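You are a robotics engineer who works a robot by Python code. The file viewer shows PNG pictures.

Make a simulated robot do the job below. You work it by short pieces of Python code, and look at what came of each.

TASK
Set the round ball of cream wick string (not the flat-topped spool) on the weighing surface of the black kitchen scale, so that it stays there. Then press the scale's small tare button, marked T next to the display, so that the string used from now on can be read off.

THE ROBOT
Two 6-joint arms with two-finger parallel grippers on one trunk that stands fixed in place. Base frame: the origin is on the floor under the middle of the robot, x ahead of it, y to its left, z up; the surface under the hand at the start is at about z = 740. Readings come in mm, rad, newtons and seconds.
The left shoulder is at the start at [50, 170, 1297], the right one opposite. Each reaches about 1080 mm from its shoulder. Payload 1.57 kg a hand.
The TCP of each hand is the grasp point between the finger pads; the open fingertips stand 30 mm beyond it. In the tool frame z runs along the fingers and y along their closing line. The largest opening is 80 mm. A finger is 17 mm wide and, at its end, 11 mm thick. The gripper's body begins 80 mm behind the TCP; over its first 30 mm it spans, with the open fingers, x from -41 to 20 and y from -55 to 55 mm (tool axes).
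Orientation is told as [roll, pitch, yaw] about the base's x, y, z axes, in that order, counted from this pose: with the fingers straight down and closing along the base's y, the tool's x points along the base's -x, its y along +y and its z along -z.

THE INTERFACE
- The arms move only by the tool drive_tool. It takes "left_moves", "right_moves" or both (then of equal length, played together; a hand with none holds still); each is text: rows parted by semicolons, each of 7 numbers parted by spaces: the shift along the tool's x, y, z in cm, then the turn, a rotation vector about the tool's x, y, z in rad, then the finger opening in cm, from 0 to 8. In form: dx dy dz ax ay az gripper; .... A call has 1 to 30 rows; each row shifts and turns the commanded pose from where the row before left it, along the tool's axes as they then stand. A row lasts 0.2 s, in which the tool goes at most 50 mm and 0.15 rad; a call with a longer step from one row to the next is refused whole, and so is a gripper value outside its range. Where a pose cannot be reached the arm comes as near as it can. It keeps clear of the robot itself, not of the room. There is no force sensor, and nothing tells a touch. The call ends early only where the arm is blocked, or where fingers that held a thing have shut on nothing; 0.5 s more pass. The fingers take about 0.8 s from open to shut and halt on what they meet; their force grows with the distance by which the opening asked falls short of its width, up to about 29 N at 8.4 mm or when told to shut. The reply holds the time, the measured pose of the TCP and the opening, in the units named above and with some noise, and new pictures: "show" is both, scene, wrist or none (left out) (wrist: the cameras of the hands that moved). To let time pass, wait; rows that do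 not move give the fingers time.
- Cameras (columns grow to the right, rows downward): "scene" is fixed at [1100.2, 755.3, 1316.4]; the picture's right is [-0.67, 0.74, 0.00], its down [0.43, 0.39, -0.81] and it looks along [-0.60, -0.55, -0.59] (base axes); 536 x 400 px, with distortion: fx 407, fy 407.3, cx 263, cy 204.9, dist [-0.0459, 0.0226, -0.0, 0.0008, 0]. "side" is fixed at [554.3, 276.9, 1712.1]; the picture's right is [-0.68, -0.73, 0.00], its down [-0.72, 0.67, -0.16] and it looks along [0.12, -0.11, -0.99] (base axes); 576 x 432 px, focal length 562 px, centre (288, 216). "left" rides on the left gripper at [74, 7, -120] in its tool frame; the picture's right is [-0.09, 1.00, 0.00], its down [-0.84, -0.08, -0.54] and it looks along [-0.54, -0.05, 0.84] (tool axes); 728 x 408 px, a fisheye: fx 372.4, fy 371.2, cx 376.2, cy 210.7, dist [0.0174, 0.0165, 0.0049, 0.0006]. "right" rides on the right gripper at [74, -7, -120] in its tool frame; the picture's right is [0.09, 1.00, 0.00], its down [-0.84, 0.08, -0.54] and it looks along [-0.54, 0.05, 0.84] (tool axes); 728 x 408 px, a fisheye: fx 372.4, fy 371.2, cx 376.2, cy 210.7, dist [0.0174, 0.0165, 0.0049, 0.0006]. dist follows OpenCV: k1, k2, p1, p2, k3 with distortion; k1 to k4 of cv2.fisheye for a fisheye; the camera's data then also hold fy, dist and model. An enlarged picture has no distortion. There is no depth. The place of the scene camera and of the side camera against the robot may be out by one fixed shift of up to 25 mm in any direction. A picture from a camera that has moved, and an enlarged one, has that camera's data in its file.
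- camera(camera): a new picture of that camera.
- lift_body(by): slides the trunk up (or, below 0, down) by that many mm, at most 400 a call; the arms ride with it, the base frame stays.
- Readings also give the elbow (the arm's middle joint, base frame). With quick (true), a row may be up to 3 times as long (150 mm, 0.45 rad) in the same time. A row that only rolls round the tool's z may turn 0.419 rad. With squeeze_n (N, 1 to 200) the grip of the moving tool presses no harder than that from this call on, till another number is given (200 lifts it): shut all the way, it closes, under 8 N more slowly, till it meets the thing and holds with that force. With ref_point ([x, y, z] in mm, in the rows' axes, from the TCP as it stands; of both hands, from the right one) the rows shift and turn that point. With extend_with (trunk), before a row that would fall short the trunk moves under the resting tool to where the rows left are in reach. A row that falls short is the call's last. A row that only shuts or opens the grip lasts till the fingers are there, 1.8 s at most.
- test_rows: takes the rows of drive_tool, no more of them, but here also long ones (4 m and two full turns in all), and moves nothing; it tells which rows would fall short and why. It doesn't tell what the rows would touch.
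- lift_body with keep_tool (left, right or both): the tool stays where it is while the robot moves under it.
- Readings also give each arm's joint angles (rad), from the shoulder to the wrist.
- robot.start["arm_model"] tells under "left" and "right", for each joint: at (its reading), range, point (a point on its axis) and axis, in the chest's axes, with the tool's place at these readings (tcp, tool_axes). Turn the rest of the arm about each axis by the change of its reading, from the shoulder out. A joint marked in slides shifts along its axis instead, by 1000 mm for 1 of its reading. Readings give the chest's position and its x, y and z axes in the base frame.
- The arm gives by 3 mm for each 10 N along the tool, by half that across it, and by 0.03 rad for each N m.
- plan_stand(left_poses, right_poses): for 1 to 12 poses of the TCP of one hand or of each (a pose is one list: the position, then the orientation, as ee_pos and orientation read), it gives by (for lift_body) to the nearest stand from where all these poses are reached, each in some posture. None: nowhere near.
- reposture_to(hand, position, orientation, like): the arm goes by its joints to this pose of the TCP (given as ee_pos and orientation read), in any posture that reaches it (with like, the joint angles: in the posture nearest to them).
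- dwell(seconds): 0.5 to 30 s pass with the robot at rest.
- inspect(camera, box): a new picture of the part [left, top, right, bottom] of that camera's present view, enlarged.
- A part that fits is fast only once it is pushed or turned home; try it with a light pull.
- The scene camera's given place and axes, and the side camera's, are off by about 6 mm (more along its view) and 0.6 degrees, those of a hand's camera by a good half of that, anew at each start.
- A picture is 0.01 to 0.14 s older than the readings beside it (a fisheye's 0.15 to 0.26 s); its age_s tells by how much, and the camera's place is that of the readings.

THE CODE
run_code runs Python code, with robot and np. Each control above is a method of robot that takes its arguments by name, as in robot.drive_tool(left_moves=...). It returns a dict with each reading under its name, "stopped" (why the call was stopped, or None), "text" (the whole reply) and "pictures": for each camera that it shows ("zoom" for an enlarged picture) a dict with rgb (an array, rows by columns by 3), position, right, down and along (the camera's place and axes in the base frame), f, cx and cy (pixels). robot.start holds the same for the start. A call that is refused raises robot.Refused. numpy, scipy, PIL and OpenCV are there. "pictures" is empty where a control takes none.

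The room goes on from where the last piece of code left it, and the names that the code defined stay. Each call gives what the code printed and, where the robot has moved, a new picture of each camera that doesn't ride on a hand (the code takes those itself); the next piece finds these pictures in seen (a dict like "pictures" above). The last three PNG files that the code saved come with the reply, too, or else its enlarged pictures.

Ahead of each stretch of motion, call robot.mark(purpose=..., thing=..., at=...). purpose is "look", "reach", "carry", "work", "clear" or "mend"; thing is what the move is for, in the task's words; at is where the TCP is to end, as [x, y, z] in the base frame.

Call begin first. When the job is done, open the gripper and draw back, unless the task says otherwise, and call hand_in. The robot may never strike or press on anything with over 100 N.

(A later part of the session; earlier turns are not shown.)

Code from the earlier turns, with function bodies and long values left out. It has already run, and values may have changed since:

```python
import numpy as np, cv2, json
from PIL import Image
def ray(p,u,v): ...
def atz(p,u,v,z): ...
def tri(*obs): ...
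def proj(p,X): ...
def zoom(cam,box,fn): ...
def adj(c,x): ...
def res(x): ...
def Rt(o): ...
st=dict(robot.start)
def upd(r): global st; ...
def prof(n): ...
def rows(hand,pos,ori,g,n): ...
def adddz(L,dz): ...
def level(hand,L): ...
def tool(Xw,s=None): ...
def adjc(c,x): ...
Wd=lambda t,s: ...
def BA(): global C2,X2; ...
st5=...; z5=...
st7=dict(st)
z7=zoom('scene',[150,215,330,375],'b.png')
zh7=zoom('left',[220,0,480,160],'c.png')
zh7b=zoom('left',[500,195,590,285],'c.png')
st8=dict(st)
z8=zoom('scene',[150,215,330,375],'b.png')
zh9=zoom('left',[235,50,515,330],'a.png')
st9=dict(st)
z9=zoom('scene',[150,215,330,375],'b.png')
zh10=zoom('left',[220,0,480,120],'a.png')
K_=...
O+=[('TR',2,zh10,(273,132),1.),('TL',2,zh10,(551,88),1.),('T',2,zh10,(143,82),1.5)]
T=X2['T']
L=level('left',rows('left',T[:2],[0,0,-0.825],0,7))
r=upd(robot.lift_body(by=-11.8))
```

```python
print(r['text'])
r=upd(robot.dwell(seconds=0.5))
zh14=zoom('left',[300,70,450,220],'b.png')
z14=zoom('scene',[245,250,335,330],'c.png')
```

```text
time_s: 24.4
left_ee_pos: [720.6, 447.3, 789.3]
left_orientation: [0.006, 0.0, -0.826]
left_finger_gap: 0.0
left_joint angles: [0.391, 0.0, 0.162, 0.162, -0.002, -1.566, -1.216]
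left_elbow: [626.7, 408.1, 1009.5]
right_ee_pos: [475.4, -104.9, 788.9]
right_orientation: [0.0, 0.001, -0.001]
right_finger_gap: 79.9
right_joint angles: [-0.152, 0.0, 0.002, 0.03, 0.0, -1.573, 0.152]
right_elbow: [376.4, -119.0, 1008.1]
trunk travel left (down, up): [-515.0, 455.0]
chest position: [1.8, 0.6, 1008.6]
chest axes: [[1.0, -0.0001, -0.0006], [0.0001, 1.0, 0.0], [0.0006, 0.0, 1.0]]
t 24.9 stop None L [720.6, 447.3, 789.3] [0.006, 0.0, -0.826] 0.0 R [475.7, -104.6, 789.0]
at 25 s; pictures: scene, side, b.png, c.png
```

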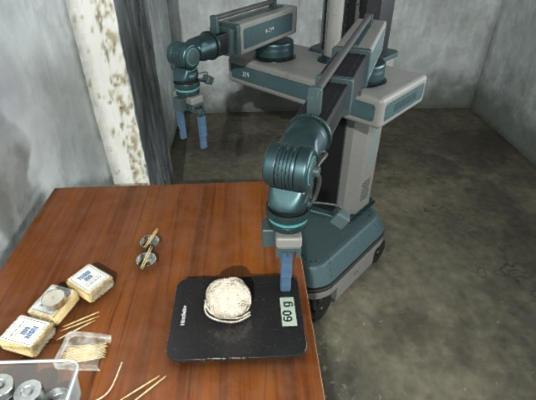

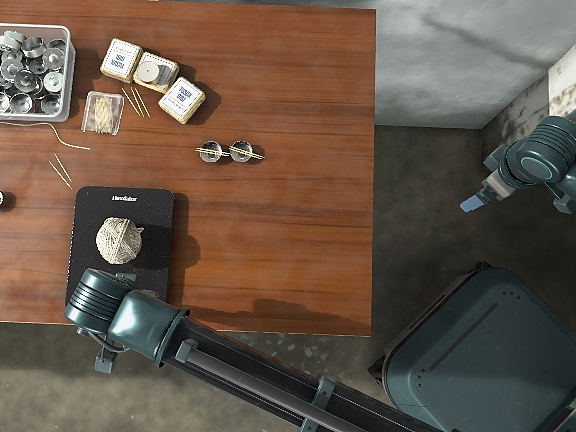

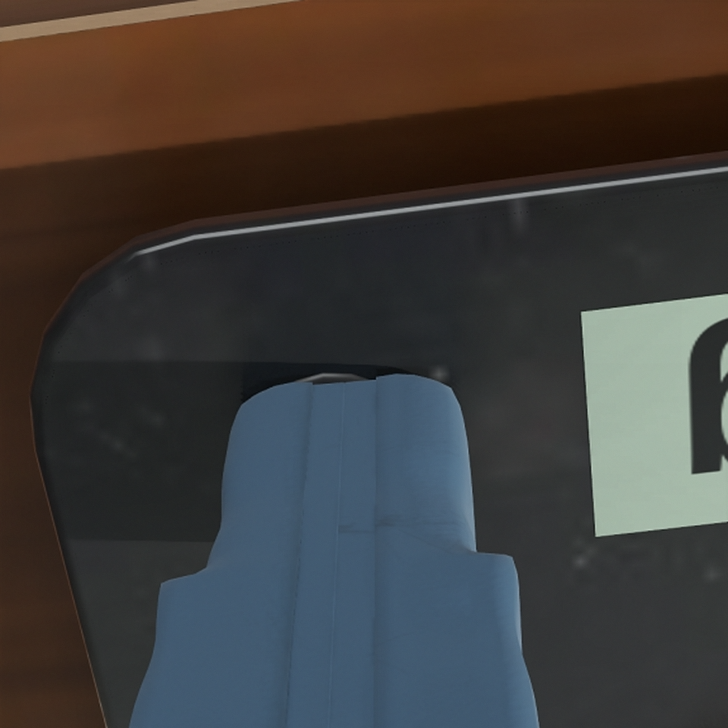

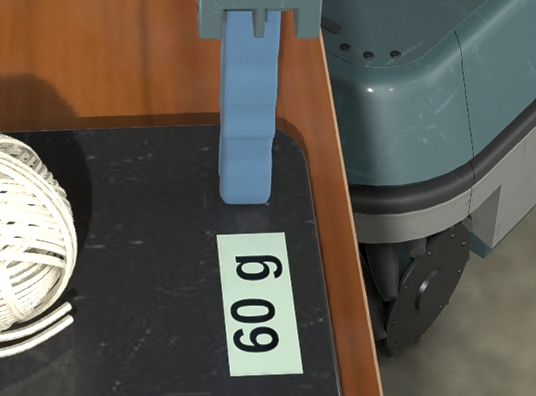

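```python
zA=zoom('left',[340,115,420,175],'a.png')
robot.mark(purpose='work',thing="scale's tare button marked T",at=[720.6,447.3,787.5])
try:
    r=upd(robot.lift_body(by=-2)); print(r['text'])
except robot.Refused as e: print('refused',e)
zB=zoom('left',[340,115,420,175],'b.png')
z15=zoom('scene',[245,250,335,330],'c.png')
```

```text
t 25.7 stop None L [720.6, 447.4, 789.1] [0.004, -0.003, -0.825] 0.0 R [475.6, -105.1, 786.0]
time_s: 25.7
left_ee_pos: [720.6, 447.4, 789.1]
left_orientation: [0.004, -0.003, -0.825]
left_finger_gap: 0.0
left_joint angles: [0.393, 0.0, 0.162, 0.164, 0.002, -1.567, -1.218]
left_elbow: [626.3, 409.1, 1008.2]
right_ee_pos: [475.6, -105.1, 786.0]
right_orientation: [0.001, -0.001, -0.001]
right_finger_gap: 79.9
right_joint angles: [-0.152, 0.0, 0.002, 0.03, -0.002, -1.573, 0.152]
right_elbow: [379.1, -121.8, 1008.7]
trunk travel left (down, up): [-513.0, 457.0]
chest position: [0.0, -0.3, 1008.3]
chest axes: [[1.0, 0.0, 0.0004], [0.0, 1.0, 0.0006], [-0.0004, -0.0006, 1.0]]
at 26 s; pictures: scene, side, a.png, b.png, c.png
```

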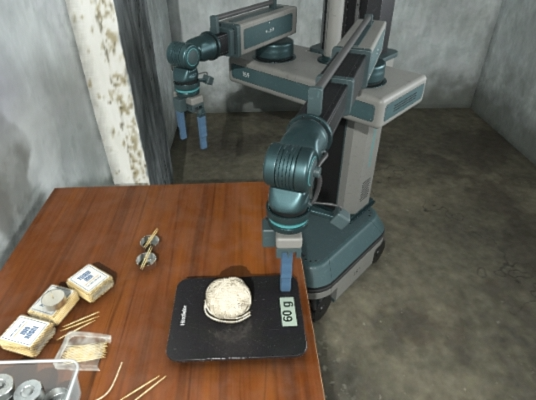

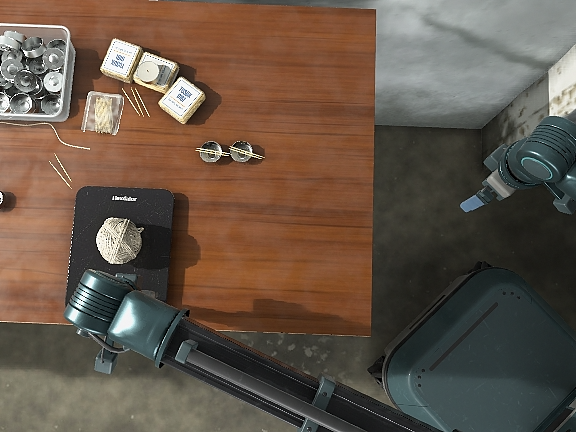

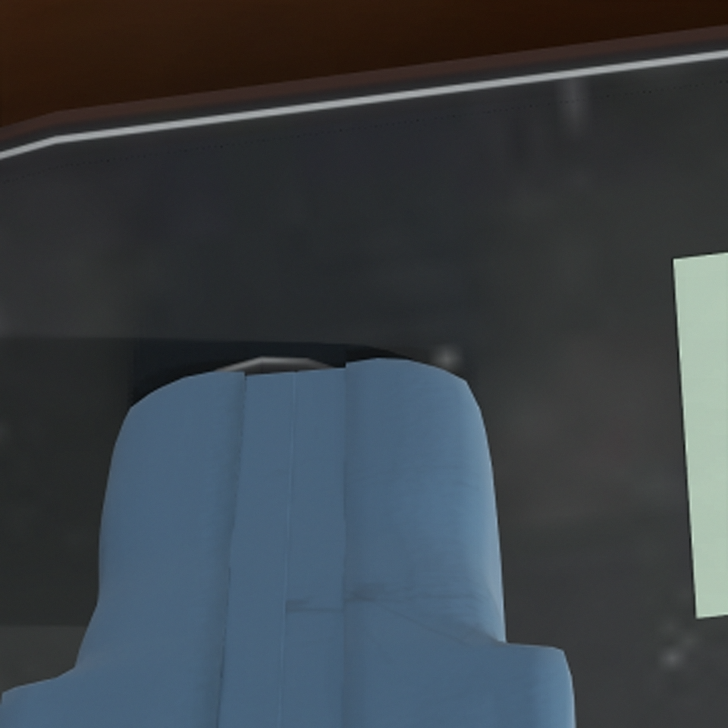

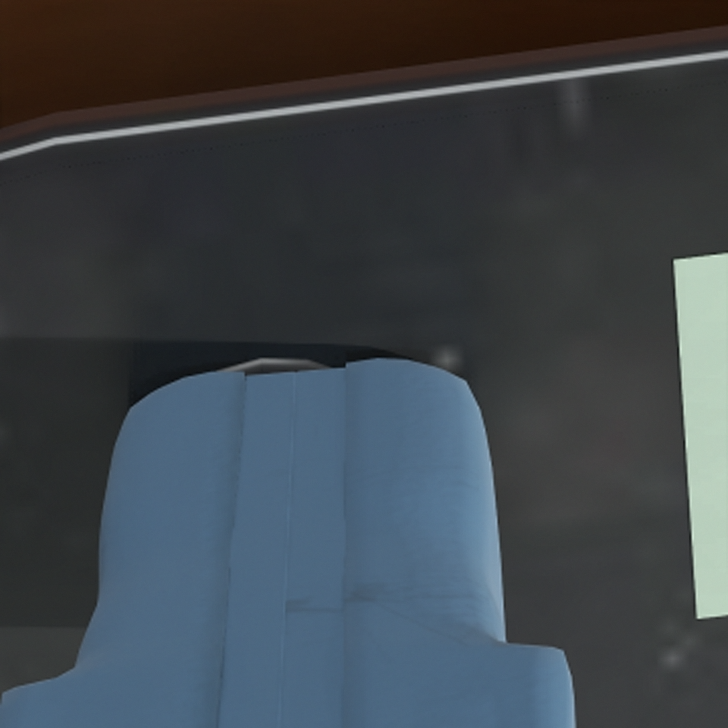

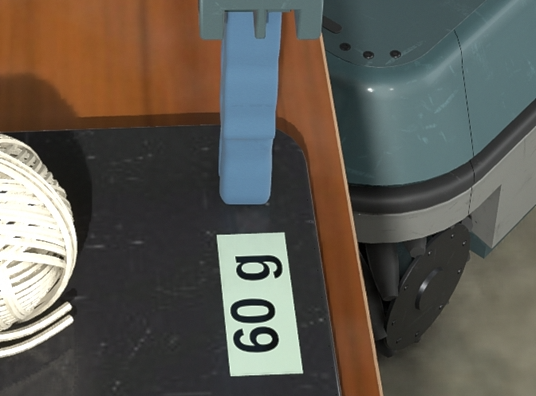

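```python
robot.mark(purpose='clear',thing="scale's tare button marked T",at=[721,447,907])
r=upd(robot.lift_body(by=120))
z16=zoom('scene',[150,215,330,375],'a.png')
Image.fromarray(robot.camera(camera='left')['pictures']['left']['rgb']).save('b.png')
```

```text
t 27.6 stop None L [722.0, 447.7, 906.0] [-0.002, 0.0, -0.826] 0.0 R [476.6, -104.5, 906.7]
at 28 s; pictures: scene, side, a.png, b.png
```

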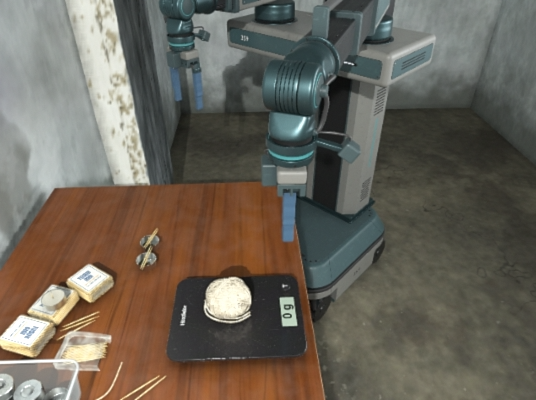

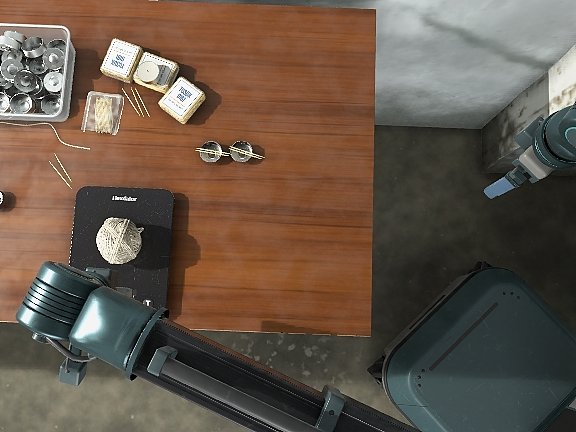

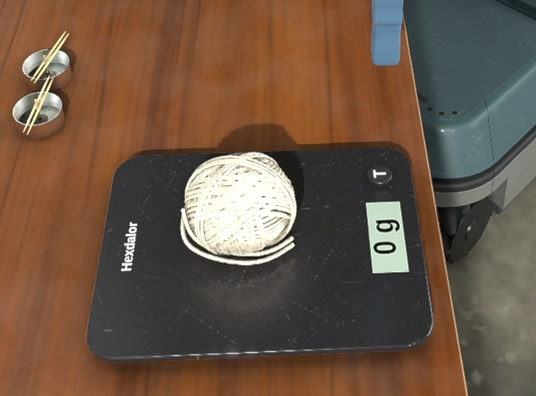

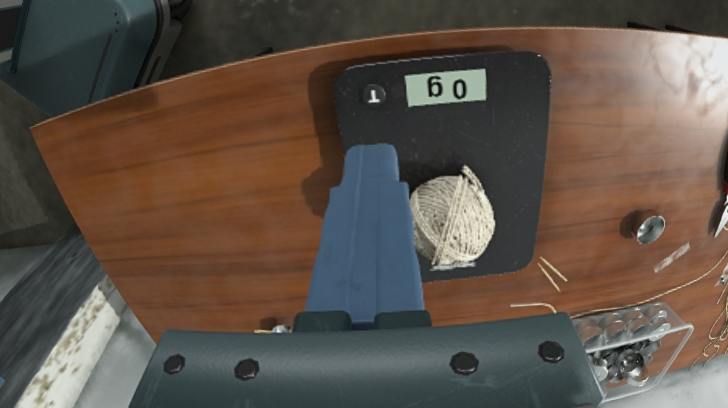

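```python
robot.mark(purpose='clear',thing='black kitchen scale',at=[620,470,906])
L=level('left',rows('left',[620,470],[0,0,-0.826],8,6))
r=upd(robot.drive_tool(left_moves=L,squeeze_n=200))
z17=zoom('scene',[150,215,330,375],'a.png')
z18=zoom('side',[50,170,210,330],'b.png')
```

```text
left dz ok [np.float64(-2.0)] [np.float64(1.0)]
t 29.3 stop None L [620.1, 469.1, 906.7] [0.002, -0.002, -0.827] 79.7 R [476.4, -104.4, 906.9]
at 29 s; pictures: scene, side, a.png, b.png
```

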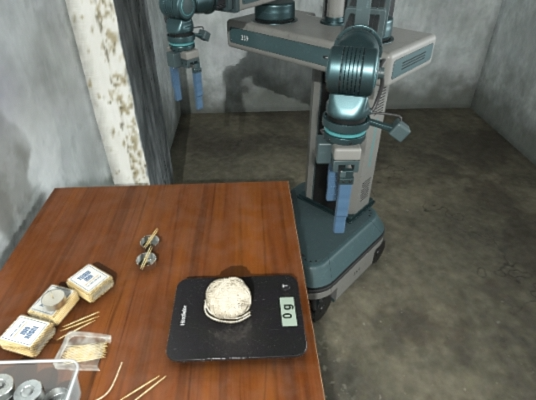

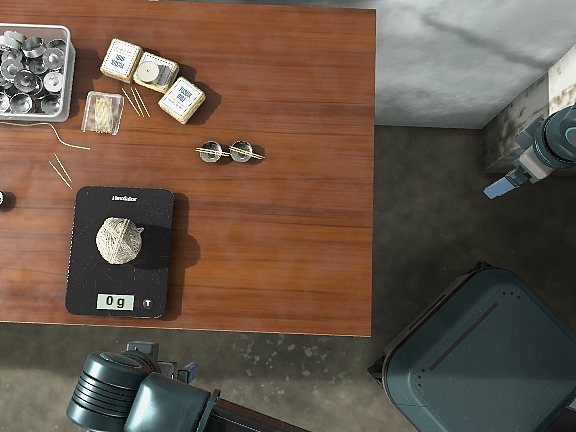

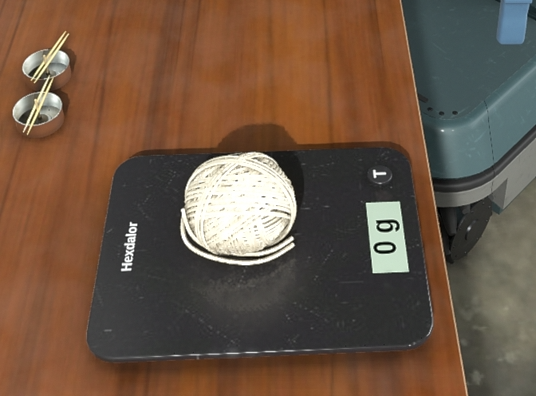

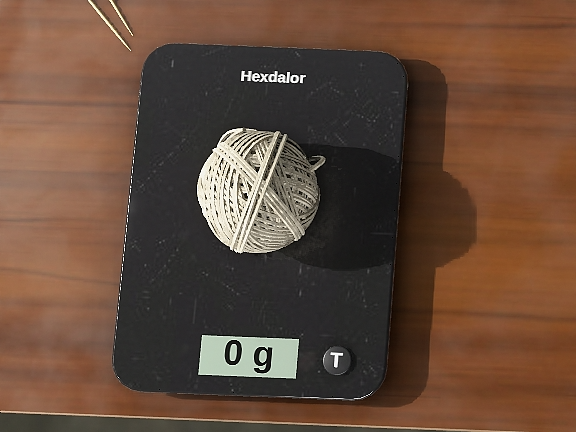

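Request:
hand_in()

```text
Handed in.
```

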